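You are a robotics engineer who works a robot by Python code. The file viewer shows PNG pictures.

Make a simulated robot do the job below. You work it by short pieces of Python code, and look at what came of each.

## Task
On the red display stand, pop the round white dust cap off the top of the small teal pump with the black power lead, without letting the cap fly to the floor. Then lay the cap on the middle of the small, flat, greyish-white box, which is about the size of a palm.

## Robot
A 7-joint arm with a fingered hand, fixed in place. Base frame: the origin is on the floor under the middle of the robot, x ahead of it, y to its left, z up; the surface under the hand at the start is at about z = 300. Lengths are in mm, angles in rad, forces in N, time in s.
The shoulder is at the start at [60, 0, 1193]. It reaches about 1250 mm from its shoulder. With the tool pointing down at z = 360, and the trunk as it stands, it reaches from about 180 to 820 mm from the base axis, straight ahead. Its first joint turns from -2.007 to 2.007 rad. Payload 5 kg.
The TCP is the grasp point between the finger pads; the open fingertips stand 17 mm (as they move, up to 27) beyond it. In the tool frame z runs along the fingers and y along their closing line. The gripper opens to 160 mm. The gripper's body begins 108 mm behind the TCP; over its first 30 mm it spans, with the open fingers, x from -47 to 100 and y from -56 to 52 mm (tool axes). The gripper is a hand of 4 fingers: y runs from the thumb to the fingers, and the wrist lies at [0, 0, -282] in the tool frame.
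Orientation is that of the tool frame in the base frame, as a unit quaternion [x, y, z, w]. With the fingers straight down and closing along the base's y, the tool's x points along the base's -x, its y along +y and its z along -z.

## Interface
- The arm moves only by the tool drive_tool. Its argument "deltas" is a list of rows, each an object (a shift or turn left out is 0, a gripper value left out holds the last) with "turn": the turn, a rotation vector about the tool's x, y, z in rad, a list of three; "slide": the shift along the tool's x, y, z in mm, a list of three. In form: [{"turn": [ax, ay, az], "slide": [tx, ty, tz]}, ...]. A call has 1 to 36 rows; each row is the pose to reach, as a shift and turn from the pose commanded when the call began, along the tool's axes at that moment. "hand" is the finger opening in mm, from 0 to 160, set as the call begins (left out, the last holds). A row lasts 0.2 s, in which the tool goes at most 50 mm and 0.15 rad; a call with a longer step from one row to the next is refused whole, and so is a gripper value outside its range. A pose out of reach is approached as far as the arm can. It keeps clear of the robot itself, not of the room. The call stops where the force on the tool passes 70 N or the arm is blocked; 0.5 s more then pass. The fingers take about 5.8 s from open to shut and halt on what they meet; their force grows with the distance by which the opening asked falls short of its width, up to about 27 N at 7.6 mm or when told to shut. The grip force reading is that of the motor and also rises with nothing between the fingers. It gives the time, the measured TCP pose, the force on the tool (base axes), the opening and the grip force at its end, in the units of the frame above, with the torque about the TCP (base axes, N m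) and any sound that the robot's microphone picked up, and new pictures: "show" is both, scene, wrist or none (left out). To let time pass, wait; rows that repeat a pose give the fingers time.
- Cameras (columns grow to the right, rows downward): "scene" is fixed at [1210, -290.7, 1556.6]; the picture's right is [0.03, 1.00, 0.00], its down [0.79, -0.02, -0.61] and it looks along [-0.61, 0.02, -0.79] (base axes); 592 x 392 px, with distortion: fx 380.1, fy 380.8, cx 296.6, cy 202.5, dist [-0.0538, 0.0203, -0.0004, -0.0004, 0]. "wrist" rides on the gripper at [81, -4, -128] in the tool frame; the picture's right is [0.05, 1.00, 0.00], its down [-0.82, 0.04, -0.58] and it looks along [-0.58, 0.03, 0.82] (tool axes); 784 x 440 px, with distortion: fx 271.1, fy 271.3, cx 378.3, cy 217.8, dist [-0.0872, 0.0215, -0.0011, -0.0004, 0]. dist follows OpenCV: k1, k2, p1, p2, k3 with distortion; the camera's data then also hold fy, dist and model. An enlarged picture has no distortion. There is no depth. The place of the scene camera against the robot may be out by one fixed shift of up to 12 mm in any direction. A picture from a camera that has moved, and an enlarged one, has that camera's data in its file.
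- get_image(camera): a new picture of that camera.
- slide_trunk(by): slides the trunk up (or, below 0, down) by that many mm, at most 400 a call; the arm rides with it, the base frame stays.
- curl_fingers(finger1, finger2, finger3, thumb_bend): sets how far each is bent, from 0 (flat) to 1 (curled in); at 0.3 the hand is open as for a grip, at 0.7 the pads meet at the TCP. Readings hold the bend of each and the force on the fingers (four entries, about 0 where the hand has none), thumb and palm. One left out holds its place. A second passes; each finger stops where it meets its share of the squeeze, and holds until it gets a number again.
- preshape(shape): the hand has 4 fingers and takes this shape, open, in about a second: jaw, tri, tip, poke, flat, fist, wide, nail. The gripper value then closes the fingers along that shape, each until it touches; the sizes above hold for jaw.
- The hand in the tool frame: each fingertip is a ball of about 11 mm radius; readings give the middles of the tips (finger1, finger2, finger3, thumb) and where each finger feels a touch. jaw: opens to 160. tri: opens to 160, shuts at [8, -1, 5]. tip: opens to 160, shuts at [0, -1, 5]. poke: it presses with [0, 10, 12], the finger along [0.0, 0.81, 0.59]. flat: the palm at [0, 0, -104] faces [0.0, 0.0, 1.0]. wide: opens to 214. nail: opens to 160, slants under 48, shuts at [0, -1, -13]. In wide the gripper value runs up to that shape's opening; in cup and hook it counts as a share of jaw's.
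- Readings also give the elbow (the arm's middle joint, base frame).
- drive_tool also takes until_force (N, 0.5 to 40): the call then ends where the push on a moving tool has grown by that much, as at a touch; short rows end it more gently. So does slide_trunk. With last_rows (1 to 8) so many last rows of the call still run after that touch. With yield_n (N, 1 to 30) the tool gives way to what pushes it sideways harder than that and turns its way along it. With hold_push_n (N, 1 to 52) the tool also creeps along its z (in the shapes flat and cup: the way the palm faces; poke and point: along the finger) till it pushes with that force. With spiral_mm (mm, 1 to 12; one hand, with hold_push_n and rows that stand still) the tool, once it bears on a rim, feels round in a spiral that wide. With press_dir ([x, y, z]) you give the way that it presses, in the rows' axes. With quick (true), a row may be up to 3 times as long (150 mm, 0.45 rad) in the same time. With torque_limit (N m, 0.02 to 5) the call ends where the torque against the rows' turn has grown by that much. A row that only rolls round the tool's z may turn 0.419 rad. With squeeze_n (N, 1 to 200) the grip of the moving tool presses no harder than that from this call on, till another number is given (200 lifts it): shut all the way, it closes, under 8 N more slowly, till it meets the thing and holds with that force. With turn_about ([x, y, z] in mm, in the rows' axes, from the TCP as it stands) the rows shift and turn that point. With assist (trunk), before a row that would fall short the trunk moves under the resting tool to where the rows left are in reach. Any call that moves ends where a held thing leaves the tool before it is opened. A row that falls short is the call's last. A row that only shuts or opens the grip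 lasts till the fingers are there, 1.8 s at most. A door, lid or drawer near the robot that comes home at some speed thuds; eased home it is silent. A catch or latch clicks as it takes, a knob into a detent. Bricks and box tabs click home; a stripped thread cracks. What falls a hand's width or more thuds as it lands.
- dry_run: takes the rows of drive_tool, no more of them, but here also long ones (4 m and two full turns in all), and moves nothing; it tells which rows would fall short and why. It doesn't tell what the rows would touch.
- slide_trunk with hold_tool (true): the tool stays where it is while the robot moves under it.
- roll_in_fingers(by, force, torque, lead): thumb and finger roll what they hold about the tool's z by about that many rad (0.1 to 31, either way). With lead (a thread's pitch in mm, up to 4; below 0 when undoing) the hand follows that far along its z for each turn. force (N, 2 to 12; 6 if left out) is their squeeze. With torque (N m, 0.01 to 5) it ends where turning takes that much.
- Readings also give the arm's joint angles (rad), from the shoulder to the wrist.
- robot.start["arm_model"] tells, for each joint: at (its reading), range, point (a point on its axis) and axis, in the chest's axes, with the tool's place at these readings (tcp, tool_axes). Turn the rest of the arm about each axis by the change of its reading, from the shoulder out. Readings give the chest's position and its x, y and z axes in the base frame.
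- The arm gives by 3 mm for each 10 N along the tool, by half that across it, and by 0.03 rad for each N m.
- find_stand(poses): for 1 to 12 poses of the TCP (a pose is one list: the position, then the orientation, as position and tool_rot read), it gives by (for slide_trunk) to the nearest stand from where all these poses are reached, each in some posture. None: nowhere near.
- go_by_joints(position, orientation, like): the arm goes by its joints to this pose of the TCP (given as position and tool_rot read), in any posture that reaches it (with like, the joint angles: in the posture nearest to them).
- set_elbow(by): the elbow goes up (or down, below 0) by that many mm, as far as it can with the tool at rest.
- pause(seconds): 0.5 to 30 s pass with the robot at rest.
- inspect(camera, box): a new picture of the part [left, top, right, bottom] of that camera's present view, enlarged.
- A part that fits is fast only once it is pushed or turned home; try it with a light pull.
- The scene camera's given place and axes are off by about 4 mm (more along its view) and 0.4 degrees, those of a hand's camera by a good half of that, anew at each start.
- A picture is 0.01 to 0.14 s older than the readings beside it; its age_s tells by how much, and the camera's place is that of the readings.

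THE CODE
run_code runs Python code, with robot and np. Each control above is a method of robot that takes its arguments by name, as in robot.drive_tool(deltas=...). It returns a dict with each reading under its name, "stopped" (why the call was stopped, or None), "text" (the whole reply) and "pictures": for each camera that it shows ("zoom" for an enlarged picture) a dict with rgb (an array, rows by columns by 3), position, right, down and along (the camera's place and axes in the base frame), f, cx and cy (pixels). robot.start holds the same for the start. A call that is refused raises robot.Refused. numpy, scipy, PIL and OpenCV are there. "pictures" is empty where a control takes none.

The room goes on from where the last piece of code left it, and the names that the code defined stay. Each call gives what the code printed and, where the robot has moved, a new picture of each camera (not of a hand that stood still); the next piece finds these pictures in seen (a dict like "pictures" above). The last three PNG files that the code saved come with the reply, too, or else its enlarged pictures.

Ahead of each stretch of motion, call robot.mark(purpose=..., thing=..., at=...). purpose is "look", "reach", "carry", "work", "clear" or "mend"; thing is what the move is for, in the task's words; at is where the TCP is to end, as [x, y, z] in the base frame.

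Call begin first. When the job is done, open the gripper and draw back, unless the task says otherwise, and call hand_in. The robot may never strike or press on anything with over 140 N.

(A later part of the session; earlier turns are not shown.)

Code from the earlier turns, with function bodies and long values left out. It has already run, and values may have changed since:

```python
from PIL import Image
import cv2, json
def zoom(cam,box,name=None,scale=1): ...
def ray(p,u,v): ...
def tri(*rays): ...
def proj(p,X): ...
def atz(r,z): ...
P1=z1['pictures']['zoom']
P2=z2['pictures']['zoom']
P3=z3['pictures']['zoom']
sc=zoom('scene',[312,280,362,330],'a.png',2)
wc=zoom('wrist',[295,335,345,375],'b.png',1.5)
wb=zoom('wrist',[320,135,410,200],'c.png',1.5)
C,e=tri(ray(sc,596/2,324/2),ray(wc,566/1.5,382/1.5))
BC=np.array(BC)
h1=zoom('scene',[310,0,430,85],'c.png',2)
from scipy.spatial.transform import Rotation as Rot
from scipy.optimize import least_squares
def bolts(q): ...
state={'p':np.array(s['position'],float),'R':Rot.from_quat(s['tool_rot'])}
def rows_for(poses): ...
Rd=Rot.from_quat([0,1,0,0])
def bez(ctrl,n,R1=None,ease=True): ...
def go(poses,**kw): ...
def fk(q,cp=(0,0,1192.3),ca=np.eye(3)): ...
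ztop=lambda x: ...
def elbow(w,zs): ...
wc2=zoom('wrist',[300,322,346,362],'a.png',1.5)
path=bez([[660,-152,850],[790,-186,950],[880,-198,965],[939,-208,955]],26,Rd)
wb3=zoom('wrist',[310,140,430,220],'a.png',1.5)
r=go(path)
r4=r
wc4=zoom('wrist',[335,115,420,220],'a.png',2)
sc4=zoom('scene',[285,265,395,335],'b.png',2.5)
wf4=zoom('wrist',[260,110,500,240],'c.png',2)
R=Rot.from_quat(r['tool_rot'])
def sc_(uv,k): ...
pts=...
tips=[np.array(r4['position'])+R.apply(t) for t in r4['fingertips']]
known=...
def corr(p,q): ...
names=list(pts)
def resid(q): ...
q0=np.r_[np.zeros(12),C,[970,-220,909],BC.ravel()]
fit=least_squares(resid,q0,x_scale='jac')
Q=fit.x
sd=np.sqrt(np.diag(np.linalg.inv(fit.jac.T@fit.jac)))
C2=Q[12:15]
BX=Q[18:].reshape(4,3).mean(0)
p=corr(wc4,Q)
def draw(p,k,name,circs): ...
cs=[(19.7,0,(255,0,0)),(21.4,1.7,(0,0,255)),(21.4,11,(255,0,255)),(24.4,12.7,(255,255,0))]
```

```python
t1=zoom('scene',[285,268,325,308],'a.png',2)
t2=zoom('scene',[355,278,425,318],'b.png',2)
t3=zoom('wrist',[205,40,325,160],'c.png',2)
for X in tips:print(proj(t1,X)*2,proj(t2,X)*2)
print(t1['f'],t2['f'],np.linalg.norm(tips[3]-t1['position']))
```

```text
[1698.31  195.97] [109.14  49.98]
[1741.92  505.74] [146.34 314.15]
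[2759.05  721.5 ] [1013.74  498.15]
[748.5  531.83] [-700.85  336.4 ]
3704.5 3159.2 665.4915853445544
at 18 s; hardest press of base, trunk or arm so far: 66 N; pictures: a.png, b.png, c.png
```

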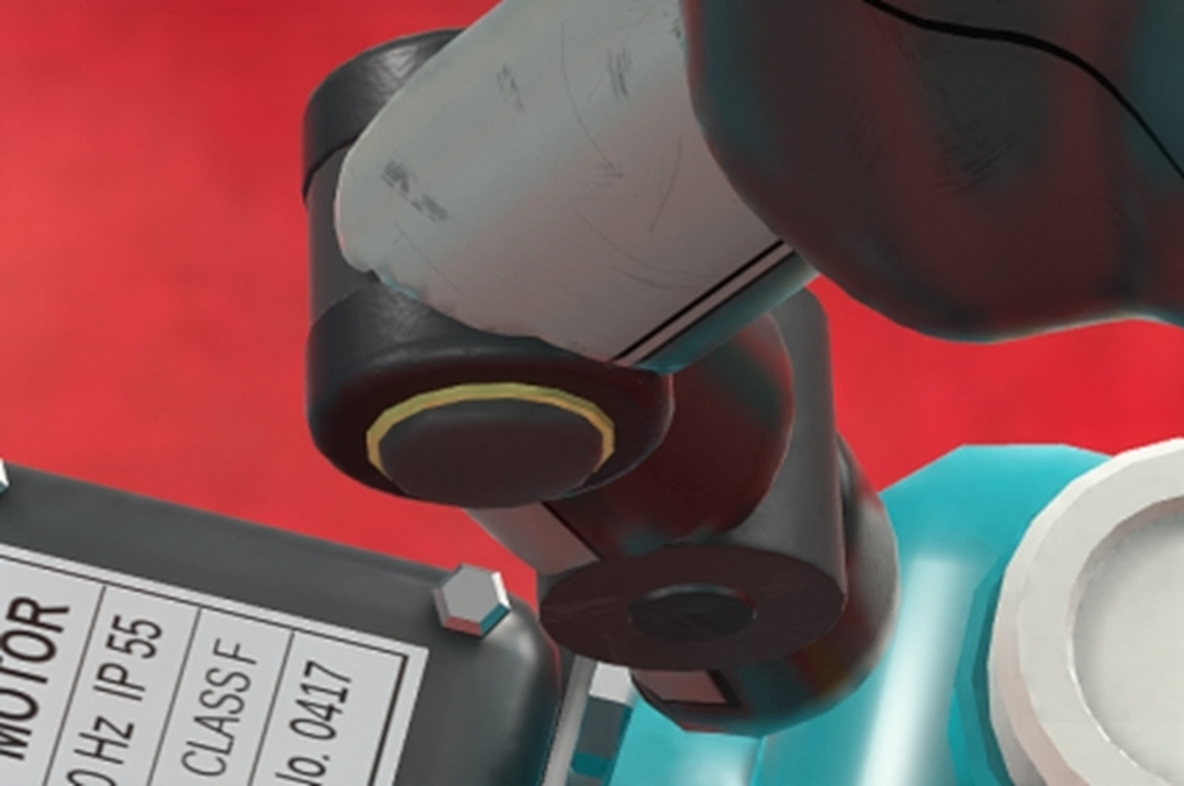

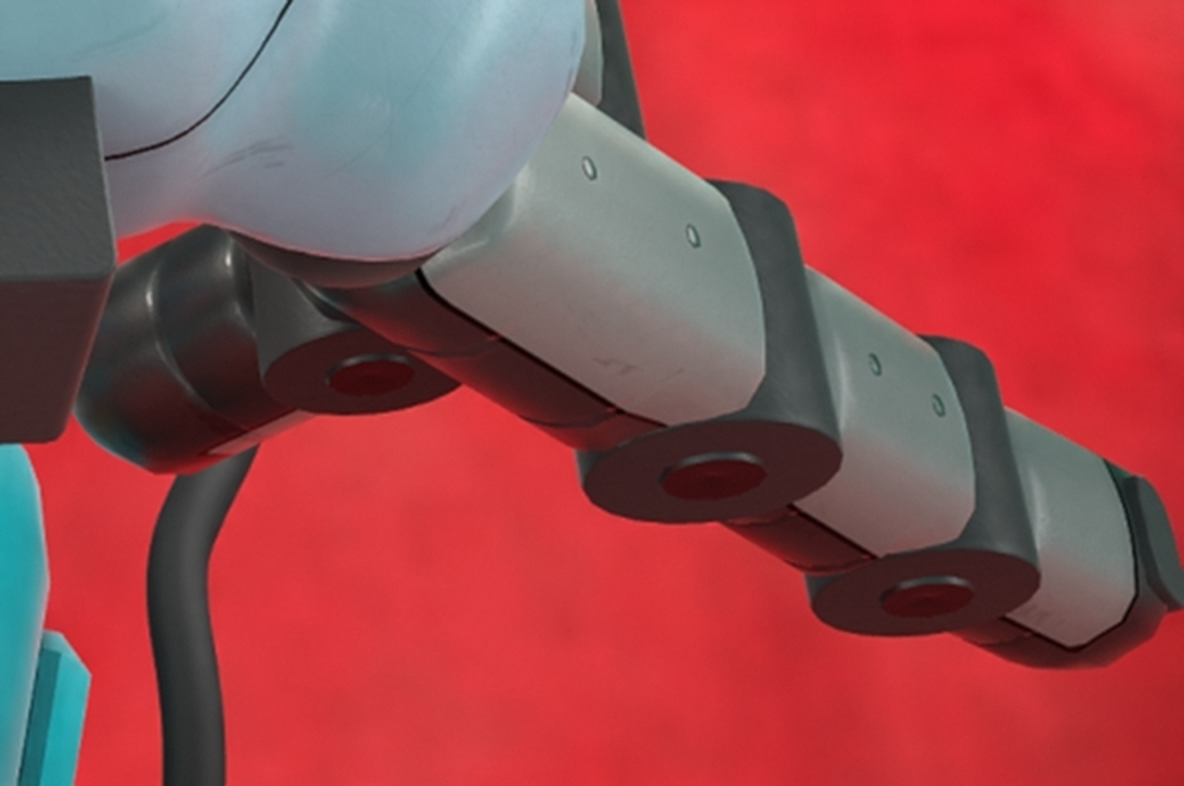

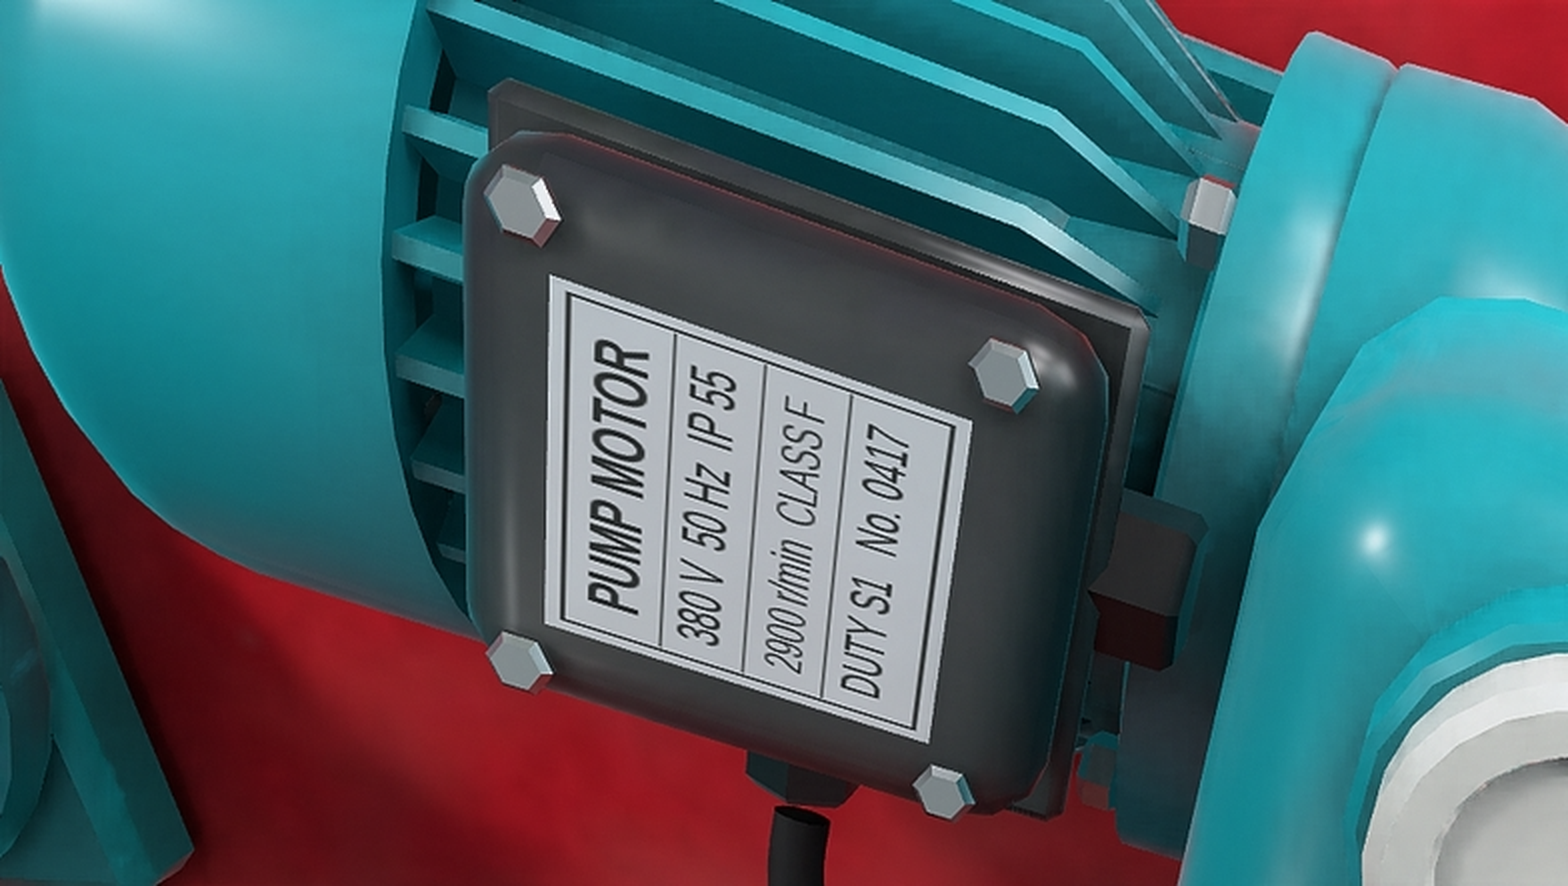

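```python
Image.fromarray(P1['rgb'][50:250,0:350]).resize((1400,800),Image.LANCZOS).save('a.png')
Image.fromarray(P3['rgb'][100:350,130:480]).resize((1400,1000),Image.LANCZOS).save('b.png')
```

```text
at 18 s; hardest press of base, trunk or arm so far: 66 N; pictures: a.png, b.png
```

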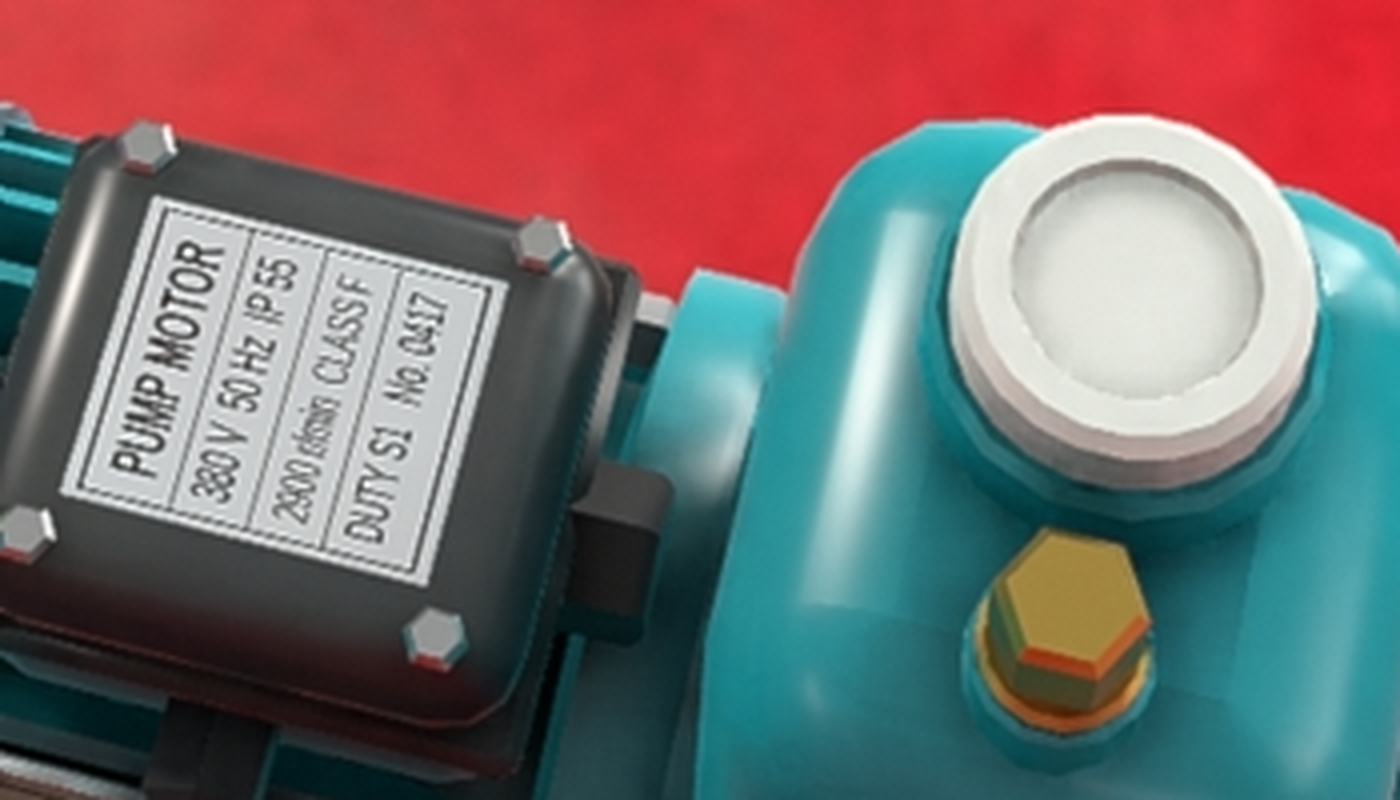

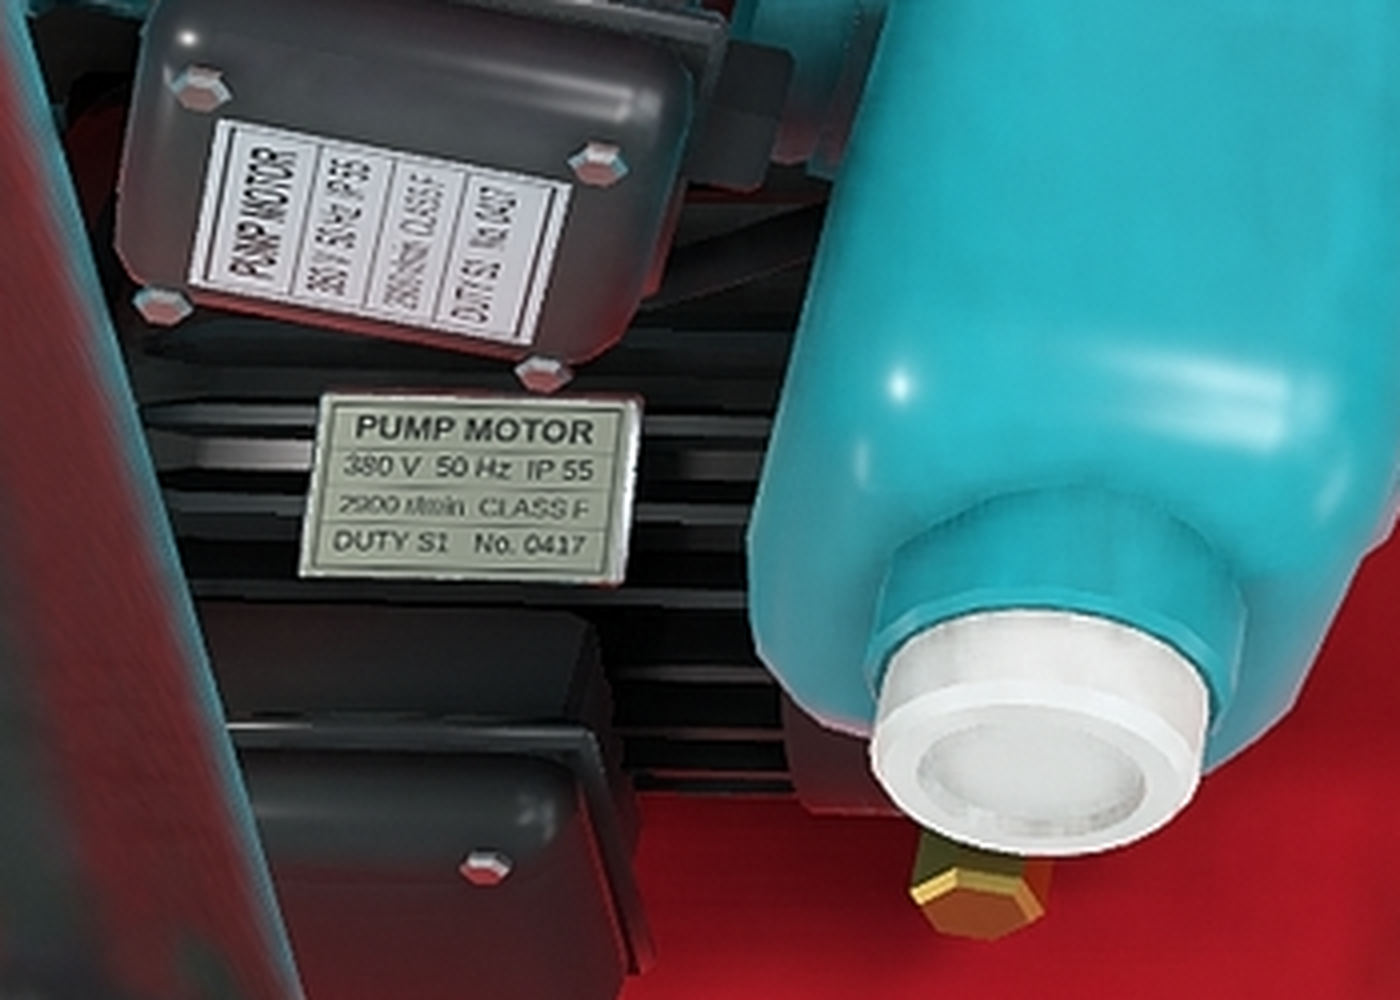

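```python
def px(uv,k,off=(0,0)):return (np.array(uv,float)+.5)/k-.5+off
A=[(147,145),(541,241),(436,635),(24,530),(153,195),(509,280),(427,586),(59,493)]
Bq=[(201,96),(597,170),(542,379),(162,311),(219,119),(573,184),(531,346),(188,282)]
Cq=[(516,205),(1001,375),(940,795),(514,662),(551,275),(973,421),(929,744),(545,624)]
for i in range(8):
    pts['s%d'%i]=[(P1,px(A[i],4,(0,50))),(P3,px(Bq[i],4,(130,100))),(t3,px(Cq[i],2))]
pts['cap']=[(sc,px((596,323),2)),(wc,px((565.5,381),1.5)),(wc2,px((574,380),1.5)),(wc4,px((768,401),2))]
names=list(pts)
vk=[]
def vid(p):
    k=tuple(np.round(p['position']))
    if k not in vk:vk.append(k)
    return vk.index(k)
for p in (wc,wc2,wb3,wc4):vid(p)
NV=4
def cor2(p,q):
    c=corr(p,q)
    if p['position'][0]>1200:return dict(c,f=c['f']*(1+q[12]))
    c=dict(c,f=c['f']*(1+q[13]))
    i=vid(p)
    if i>=NV:return c
    e=q[14+6*i:20+6*i];M=Rot.from_rotvec(e[3:])
    return dict(c,position=c['position']+e[:3],right=M.apply(c['right']),down=M.apply(c['down']),along=M.apply(c['along']))
o_=14+6*NV
known=[(t1,tips[3],px((768,595),2)),(t2,tips[1],px((182,365),2)),(t2,tips[2],px((1062,560),2)),(wf4,tips[0],px((1296,328),2)),(wf4,tips[1],px((1224,637),2)),(wf4,tips[3],px((258,600),2)),
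 (h1,np.array([429.2,-197,1073.7]),px((204,580),2)),(h1,np.array([460.5,-15.7,1069.8]),px((946,637),2))]
def resid2(q):
    out=[q[:3]/6,q[3:6]/.007,q[6:9]/2.2,q[9:12]/.004,q[12:14]/.005]
    for i in range(NV):out+=[q[14+6*i:17+6*i]/1.0,q[17+6*i:20+6*i]/.003]
    for i,n in enumerate(names):
        X=q[o_+3*i:o_+3+3*i]
        for p,uv in pts[n]:
            out.append((proj(cor2(p,q),X)-uv)/(1.5 if n[0]=='b' else .7))
    for p,X,uv in known:
        out.append((proj(cor2(p,q),X)-uv)/p['f']*np.linalg.norm(X-p['position'])/1.3)
    return np.concatenate(out)
q0=np.r_[np.zeros(o_),np.concatenate([tri(*[ray(p,*uv) for p,uv in pts[n]])[0] for n in names])]
fit=least_squares(resid2,q0,x_scale='jac');Q2=fit.x
sd=np.sqrt(np.diag(np.linalg.inv(fit.jac.T@fit.jac)))
print(fit.cost,Q2[:3],Q2[3:6]*1000,Q2[6:9],Q2[9:12]*1000,Q2[12:14]*100)
for i in range(NV):print(Q2[14+6*i:17+6*i],Q2[17+6*i:20+6*i]*1000)
for i,n in enumerate(names):print(n,Q2[o_+3*i:o_+3+3*i],sd[o_+3*i:o_+3+3*i])
C3=Q2[o_:o_+3];BX=Q2[o_+6:o_+18].reshape(4,3).mean(0);print(BX)
print(fit.fun[-16:])
for p,a,b,k in((wc4,(508,372),(1028,380),2),(wc2,(402,352),(753,372),1.5),(sc,(408,335),(777,340),2)):
    c=cor2(p,Q2);print(np.linalg.norm(atz(ray(c,*px(a,k)),C3[2]-2)-atz(ray(c,*px(b,k)),C3[2]-2)))
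```

```text
17.344081402540848 [ 0.33 -3.9   6.2 ] [-0.71 -2.16  3.39] [ 0.51 -0.18 -2.03] [ 2.64 -3.65  1.48] [0.16 0.17]
[ 0.55 -0.77  0.29] [-0.08 -2.04 -0.36]
[-0.31  0.32 -0.43] [0.86 1.87 0.03]
[ 0.21 -0.1  -0.35] [-0.18  0.05 -1.65]
[-0.72  0.64  0.81] [-1.85  1.56  0.13]
cap [ 928.44 -211.25  913.19] [0.55 0.52 0.98]
plug [ 965.07 -222.04  912.66] [0.58 0.54 1.01]
b0 [ 575.96 -184.7   653.2 ] [1.18 1.27 2.19]
b1 [561.87 -80.5  651.98] [1.21 1.32 2.32]
b2 [632.31 -70.6  651.56] [1.19 1.3  2.11]
b3 [ 645.79 -175.44  653.02] [1.16 1.22 2.02]
s0 [ 879.68 -329.31  851.3 ] [0.67 0.72 1.17]
s1 [ 894.31 -278.96  850.79] [0.64 0.65 1.13]
s2 [ 944.68 -293.65  851.03] [0.68 0.68 1.15]
s3 [ 929.86 -343.99  851.28] [0.71 0.75 1.19]
s4 [ 886.49 -328.12  850.1 ] [0.67 0.72 1.17]
s5 [ 899.42 -283.12  849.99] [0.65 0.66 1.13]
s6 [ 938.3  -294.43  849.99] [0.68 0.68 1.15]
s7 [ 925.27 -339.62  849.95] [0.7  0.74 1.19]
[ 603.98 -127.81  652.44]
[ 0.22 -0.25 -0.55 -0.25 -0.59 -0.94  0.15  0.1   0.05 -0.32  0.78  1.19
  0.51 -1.15 -0.46  1.49]
41.797252679024375
42.45594341247042
42.31761704958816
at 18 s; hardest press of base, trunk or arm so far: 66 N; pictures: none, as the robot has not moved
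```

```python
Rg=Rot.from_rotvec([0.035,0,0])*Rd
robot.mark(purpose='reach',thing='round white dust cap',at=[939,-209,913])
r=go(bez([[938.8,-209.2,912.6]],7,Rg),hand=56,until_force=6)
r5=r
wc5=zoom('wrist',[280,110,500,240],'a.png',2)
sc5=zoom('scene',[300,272,380,330],'b.png',2.5)
R5=Rot.from_quat(r['tool_rot'])
for t in r['fingertips']:print(np.array(r['position'])+R5.apply(t))
print(proj(cor2(wc5,Q2),C3)*2)
```

```text
time_s: 20.0
position: [938.9, -209.6, 912.3]
tool_rot: [0.001, 1.0, 0.019, 0.002]
ft_force: [0.1, -0.2, 0.4]
moment: [0.03, 0.02, -0.01]
width: 56.1
finger_force: 0.0
shape: tri
bend: [0.56, 0.56, 0.01, 0.56]
finger forces: [0.0, 0.0, 0.0, 0.0, 0.0, 0.0]
fingertips: [[29.3, 38.1, 6.0], [-0.9, 37.5, 6.4], [-30.2, 124.6, -14.6], [0.4, -40.2, 4.4]]
joint angles: [0.222, 0.995, -0.073, 0.702, 0.098, 1.454, -1.841]
elbow: [491.0, -100.7, 1207.3]
joints allow a turn about the tool's z of: [5.061, -1.222]
trunk travel left (down, up): [-329.0, 661.0]
chest position: [0.9, -1.0, 973.0]
chest axes: [[1.0, 0.0, -0.0001], [0.0, 1.0, 0.0], [0.0001, 0.0, 1.0]]
hardest press of base, trunk or arm so far: 66 N
stops so far: 1
[ 909.7  -171.24  907.64]
[ 939.9  -171.89  907.33]
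[969.28 -85.71 931.74]
[ 938.44 -249.6   906.37]
[695.05 541.99]
at 20 s; hardest press of base, trunk or arm so far: 66 N; pictures: scene, wrist, a.png, b.png
```

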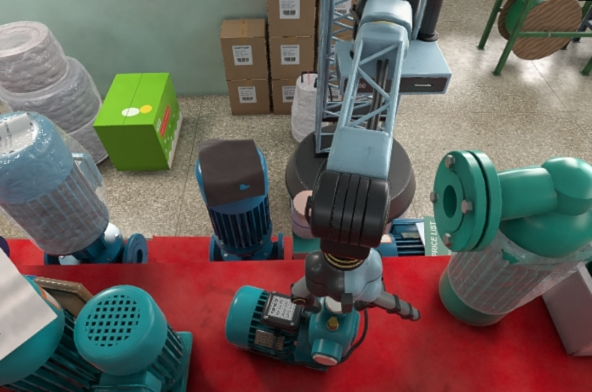

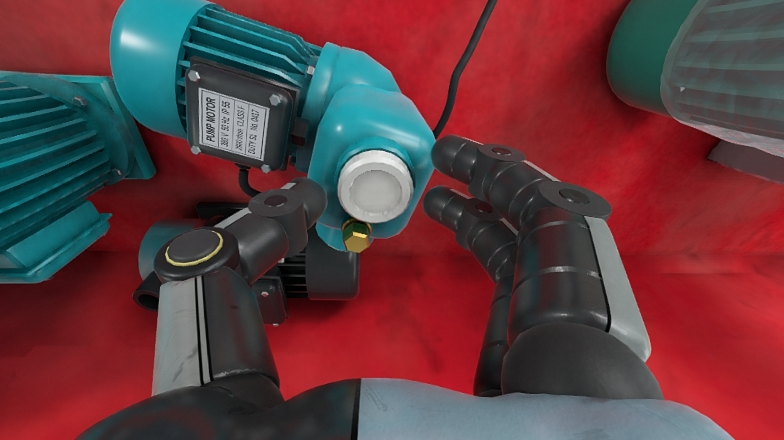

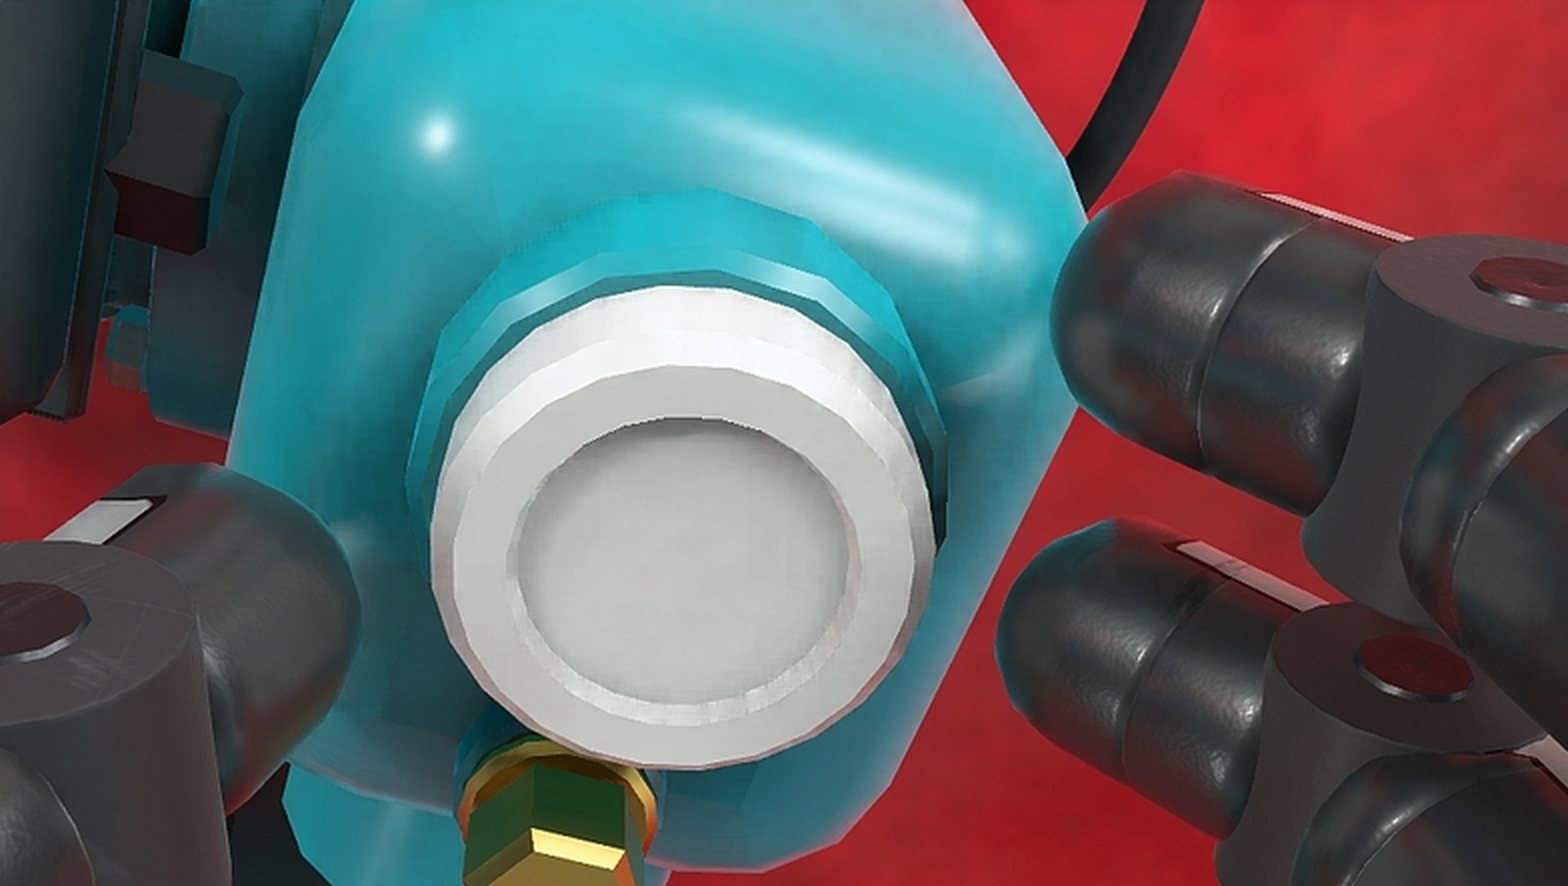

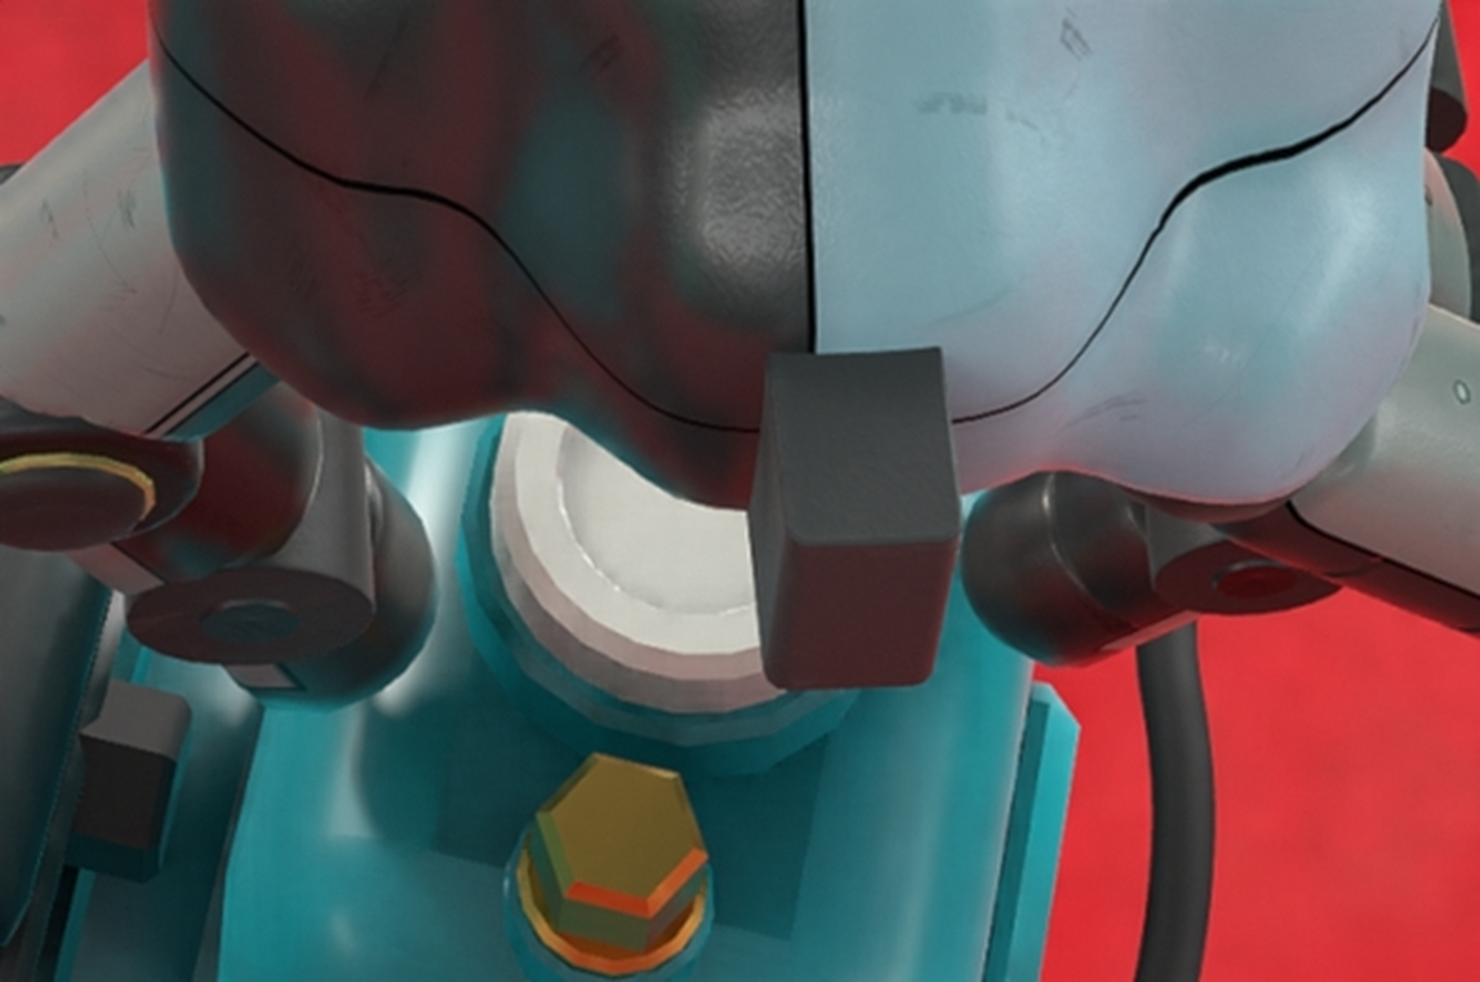

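```python
cw=cor2(wc5,Q2);cs_=cor2(sc5,Q2)
capS=ray(cor2(sc,Q2),*px((596,323),2))
Cc,e=tri(capS,ray(cw,*px((683,577),2)));print('cap',Cc,e,R5.inv().apply(Cc-r5['position']))
print('dia',np.linalg.norm(atz(ray(cw,*px((431,555),2)),Cc[2]-2)-atz(ray(cw,*px((936,555),2)),Cc[2]-2)))
print('px/mm',sc5['f']*2.5/680)
print('thumb',tri(ray(cs_,*px((322,590),2.5)),ray(cw,*px((225,607),2))))
print('f2',tri(ray(cs_,*px((1065,560),2.5)),ray(cw,*px((1122,640),2))))
```

```text
cap [ 929.83 -211.96  916.53] [0.3234295591972542, 0.3234295591972779] [ 9.05 -2.22 -4.36]
dia 40.9042877052326
px/mm 9.310294117647059
thumb (array([ 937.75, -251.  ,  909.63]), [0.30189924277271357, 0.30189924277277447])
f2 (array([ 937.9 , -173.19,  911.59]), [0.6674562261725536, 0.6674562261725737])
at 20 s; hardest press of base, trunk or arm so far: 66 N; pictures: none, as the robot has not moved
```

```python
robot.mark(purpose='reach',thing='round white dust cap',at=[939,-209,913])
r=go([(state['p'],state['R'])],hand=0,squeeze_n=24)
wc6=zoom('wrist',[280,110,500,240],'a.png',2)
sc6=zoom('scene',[300,272,380,330],'b.png',2.5)
```

```text
time_s: 22.3
position: [937.9, -211.3, 912.9]
tool_rot: [0.002, 1.0, 0.018, 0.001]
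ft_force: [-0.7, -0.8, 1.2]
mean force: [0.17, -0.05, 0.79]
moment: [0.01, 0.02, 0.0]
width: 32.2
finger_force: 5.2
shape: tri
bend: [0.65, 0.61, 0.09, 0.61]
finger forces: [1.8, 1.5, 0.1, 0.0, 3.4, 0.0]
fingertips: [[30.1, 21.2, 5.7], [-0.2, 28.6, 6.1], [-29.8, 117.3, -8.0], [0.5, -30.2, 3.4]]
touch: [[24.9, 15.5, 10.9], [2.0, 20.6, 9.2], -, [2.4, -21.8, 9.6]]
joint angles: [0.222, 0.995, -0.073, 0.7, 0.098, 1.456, -1.84]
elbow: [491.0, -100.7, 1207.3]
joints allow a turn about the tool's z of: [5.061, -1.222]
trunk travel left (down, up): [-329.0, 661.0]
chest position: [0.8, -1.0, 973.1]
chest axes: [[1.0, 0.0, 0.0], [0.0, 1.0, 0.0], [0.0, 0.0, 1.0]]
hardest press of base, trunk or arm so far: 66 N
stops so far: 1
at 22 s; hardest press of base, trunk or arm so far: 66 N; pictures: scene, wrist, a.png, b.png
```

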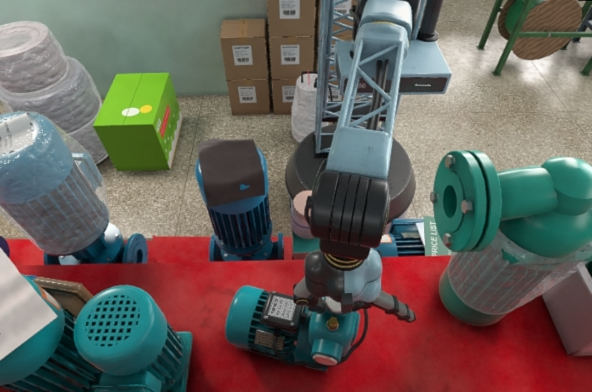

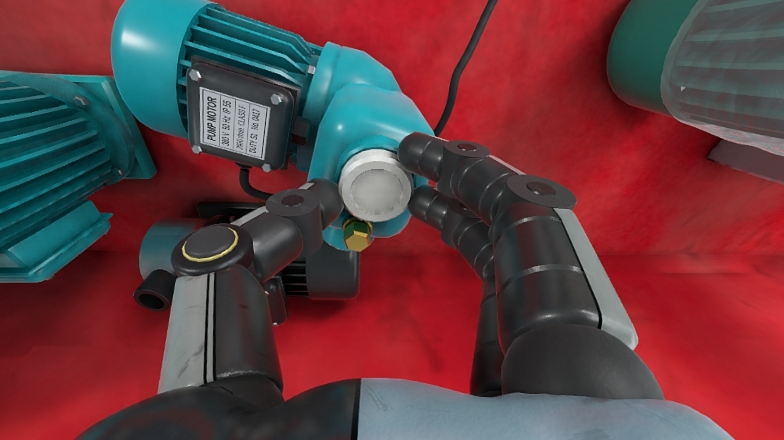

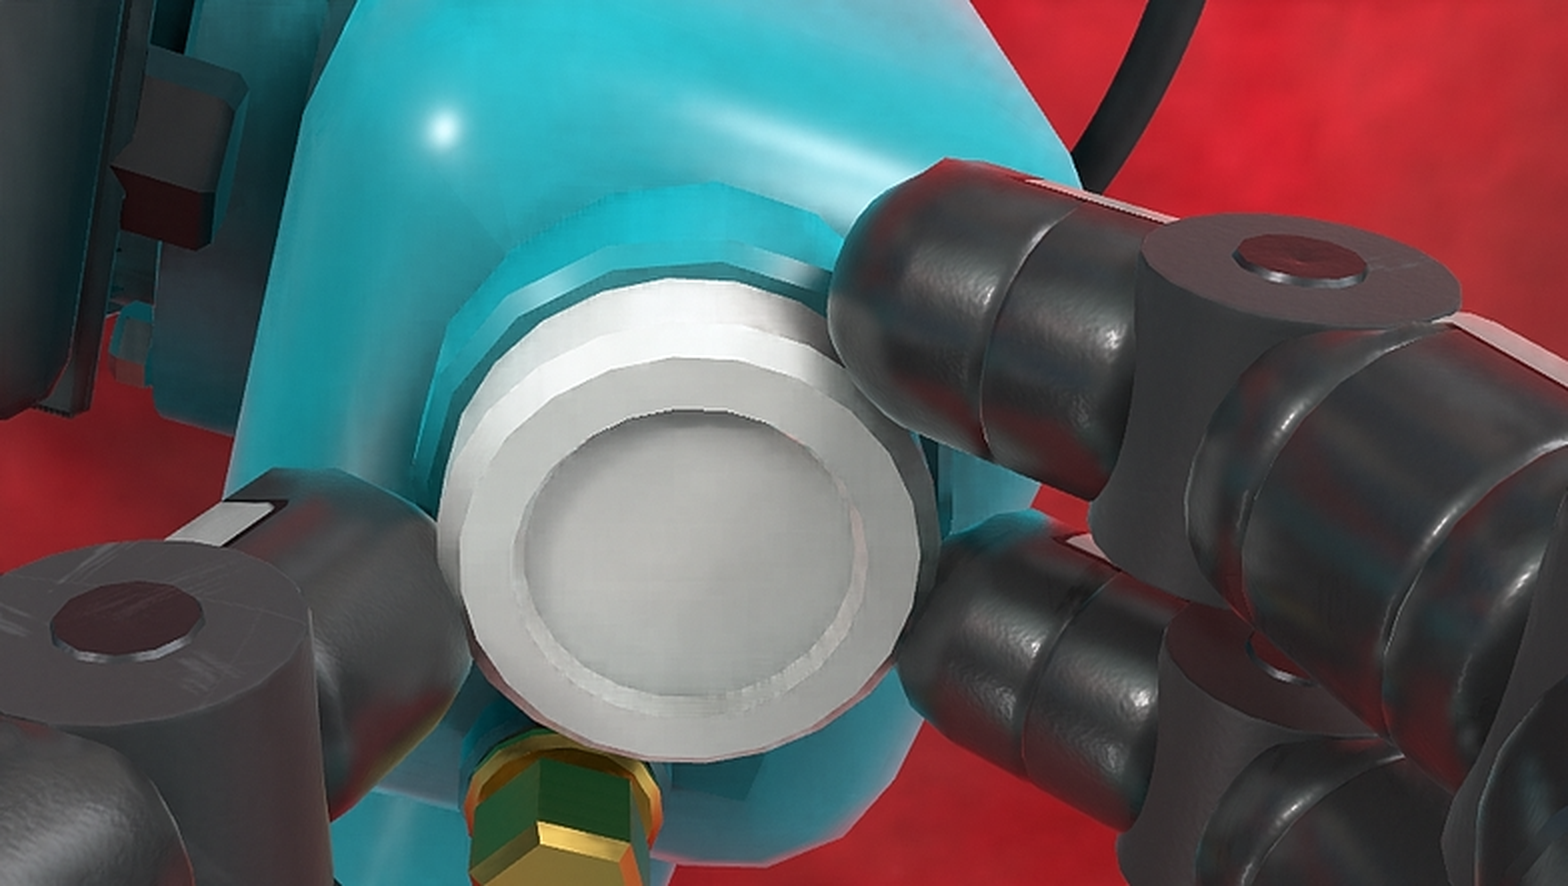

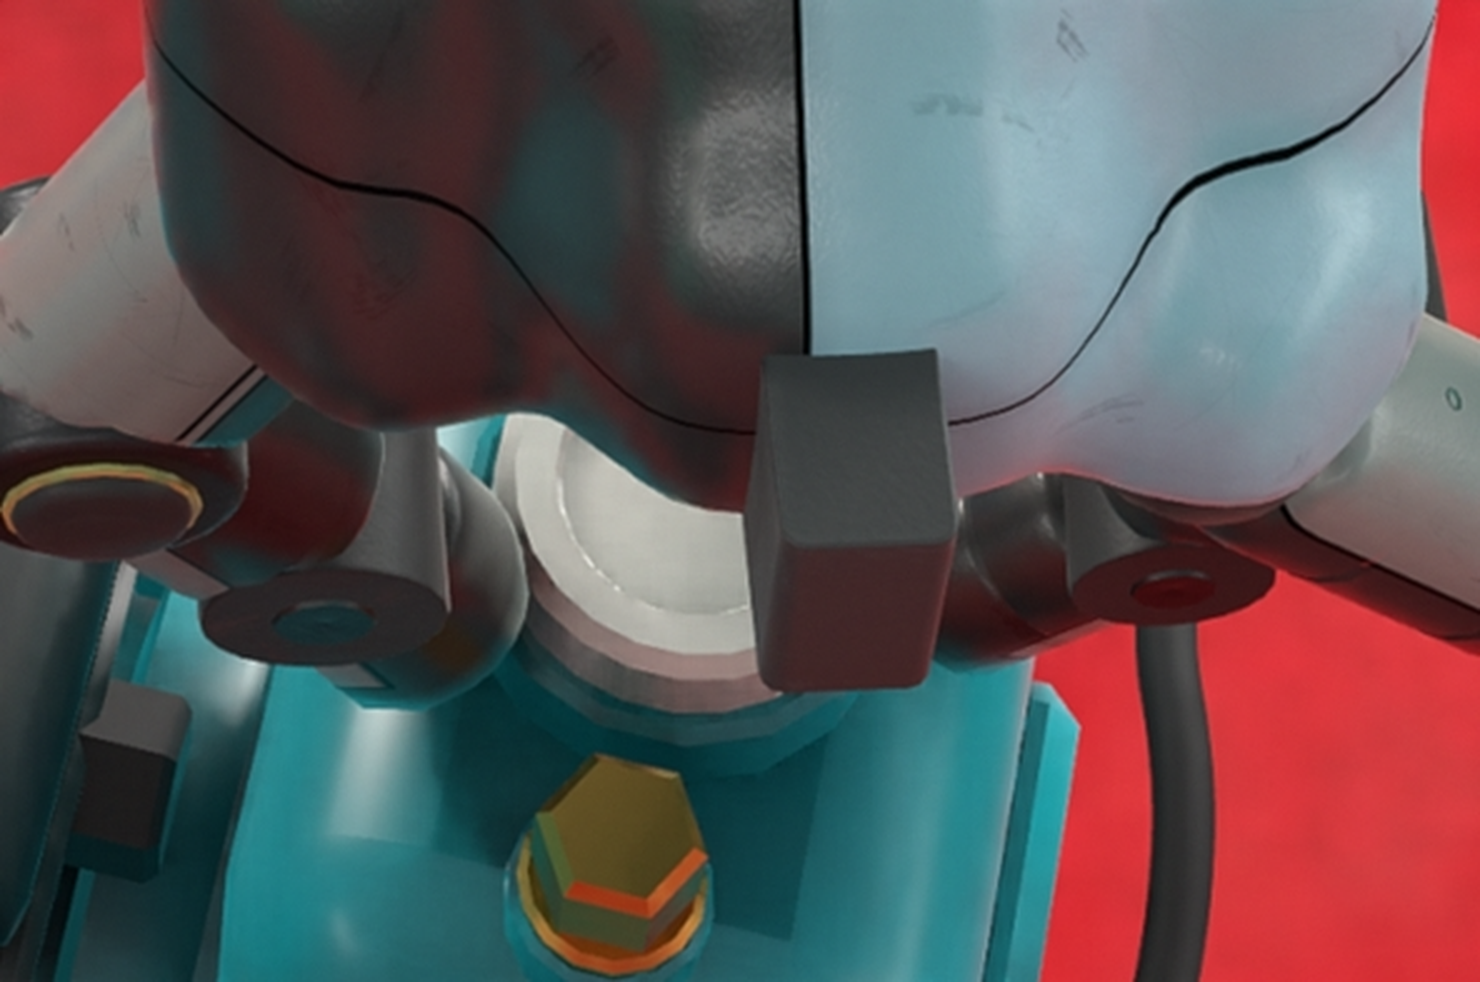

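```python
robot.mark(purpose='work',thing='round white dust cap',at=[939,-209,940])
p=state['p'].copy()
r=go([(p+[0,0,dz],Rg) for dz in (.5,1,1.5)])
```

```text
time_s: 23.2
position: [937.9, -211.3, 913.1]
tool_rot: [0.002, 1.0, 0.018, 0.001]
ft_force: [0.0, -0.3, 1.3]
moment: [-0.01, 0.01, -0.02]
width: 32.0
finger_force: 5.0
shape: tri
bend: [0.65, 0.61, 0.1, 0.61]
finger forces: [2.2, 1.9, 0.1, 0.0, 4.1, 0.1]
fingertips: [[30.3, 20.8, 6.5], [-0.2, 28.6, 6.1], [-29.7, 114.7, -7.0], [0.5, -30.2, 3.4]]
touch: [[25.4, 14.5, 10.3], [1.4, 21.2, 7.6], -, [1.8, -21.1, 8.9]]
joint angles: [0.222, 0.995, -0.073, 0.698, 0.096, 1.456, -1.84]
elbow: [491.0, -100.7, 1207.3]
joints allow a turn about the tool's z of: [5.061, -1.222]
trunk travel left (down, up): [-329.0, 661.0]
chest position: [0.9, -1.0, 973.0]
chest axes: [[1.0, 0.0, -0.0001], [0.0, 1.0, 0.0], [0.0001, 0.0, 1.0]]
hardest press of base, trunk or arm so far: 66 N
stops so far: 1
at 23 s; hardest press of base, trunk or arm so far: 66 N; pictures: scene, wrist
```

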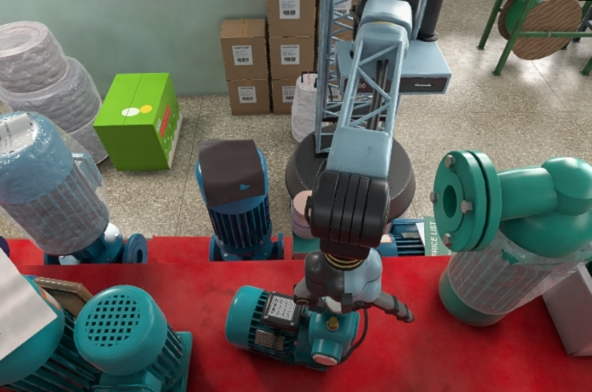

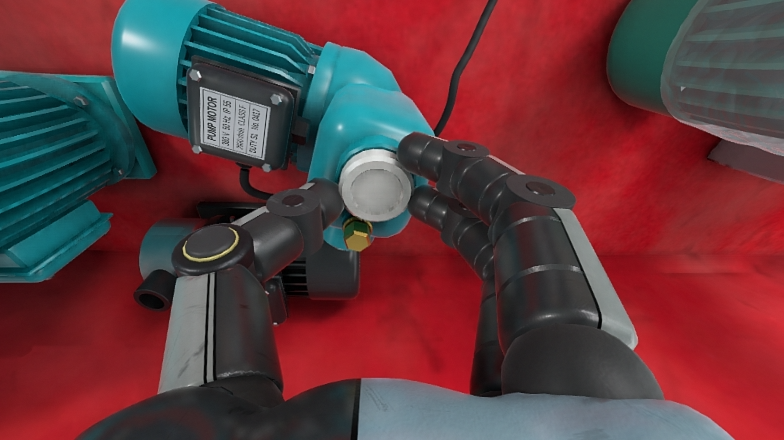

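```python
p=state['p'].copy()
r=go([(p+[0,0,dz],Rg) for dz in (.8,1.4,1.8,2.0)],hand=0,squeeze_n=24)
wc6=zoom('wrist',[280,110,500,240],'a.png',2)
sc6=zoom('scene',[300,272,380,330],'b.png',2.5)
```

```text
time_s: 24.5
position: [939.9, -210.5, 914.5]
tool_rot: [0.002, 1.0, 0.018, 0.001]
ft_force: [-1.8, 0.1, 0.0]
moment: [-0.05, 0.04, -0.02]
width: 30.8
finger_force: 10.7
shape: tri
bend: [0.65, 0.62, 0.13, 0.61]
finger forces: [4.3, 3.2, 0.0, 0.0, 6.7, 0.0]
fingertips: [[30.3, 20.8, 6.5], [-0.4, 28.6, 5.8], [-29.8, 111.4, -5.5], [-0.5, -28.2, 3.4]]
touch: [[24.2, 13.2, 8.4], [3.0, 19.3, 6.0], -, [2.2, -19.7, 6.0]]
joint angles: [0.222, 0.997, -0.073, 0.695, 0.096, 1.459, -1.84]
elbow: [489.1, -100.7, 1207.3]
joints allow a turn about the tool's z of: [5.061, -1.222]
trunk travel left (down, up): [-329.0, 661.0]
chest position: [0.9, -1.0, 973.0]
chest axes: [[1.0, 0.0, -0.0001], [0.0, 1.0, 0.0], [0.0001, 0.0, 1.0]]
hardest press of base, trunk or arm so far: 66 N
stops so far: 1
at 24 s; hardest press of base, trunk or arm so far: 66 N; pictures: scene, wrist, a.png, b.png
```

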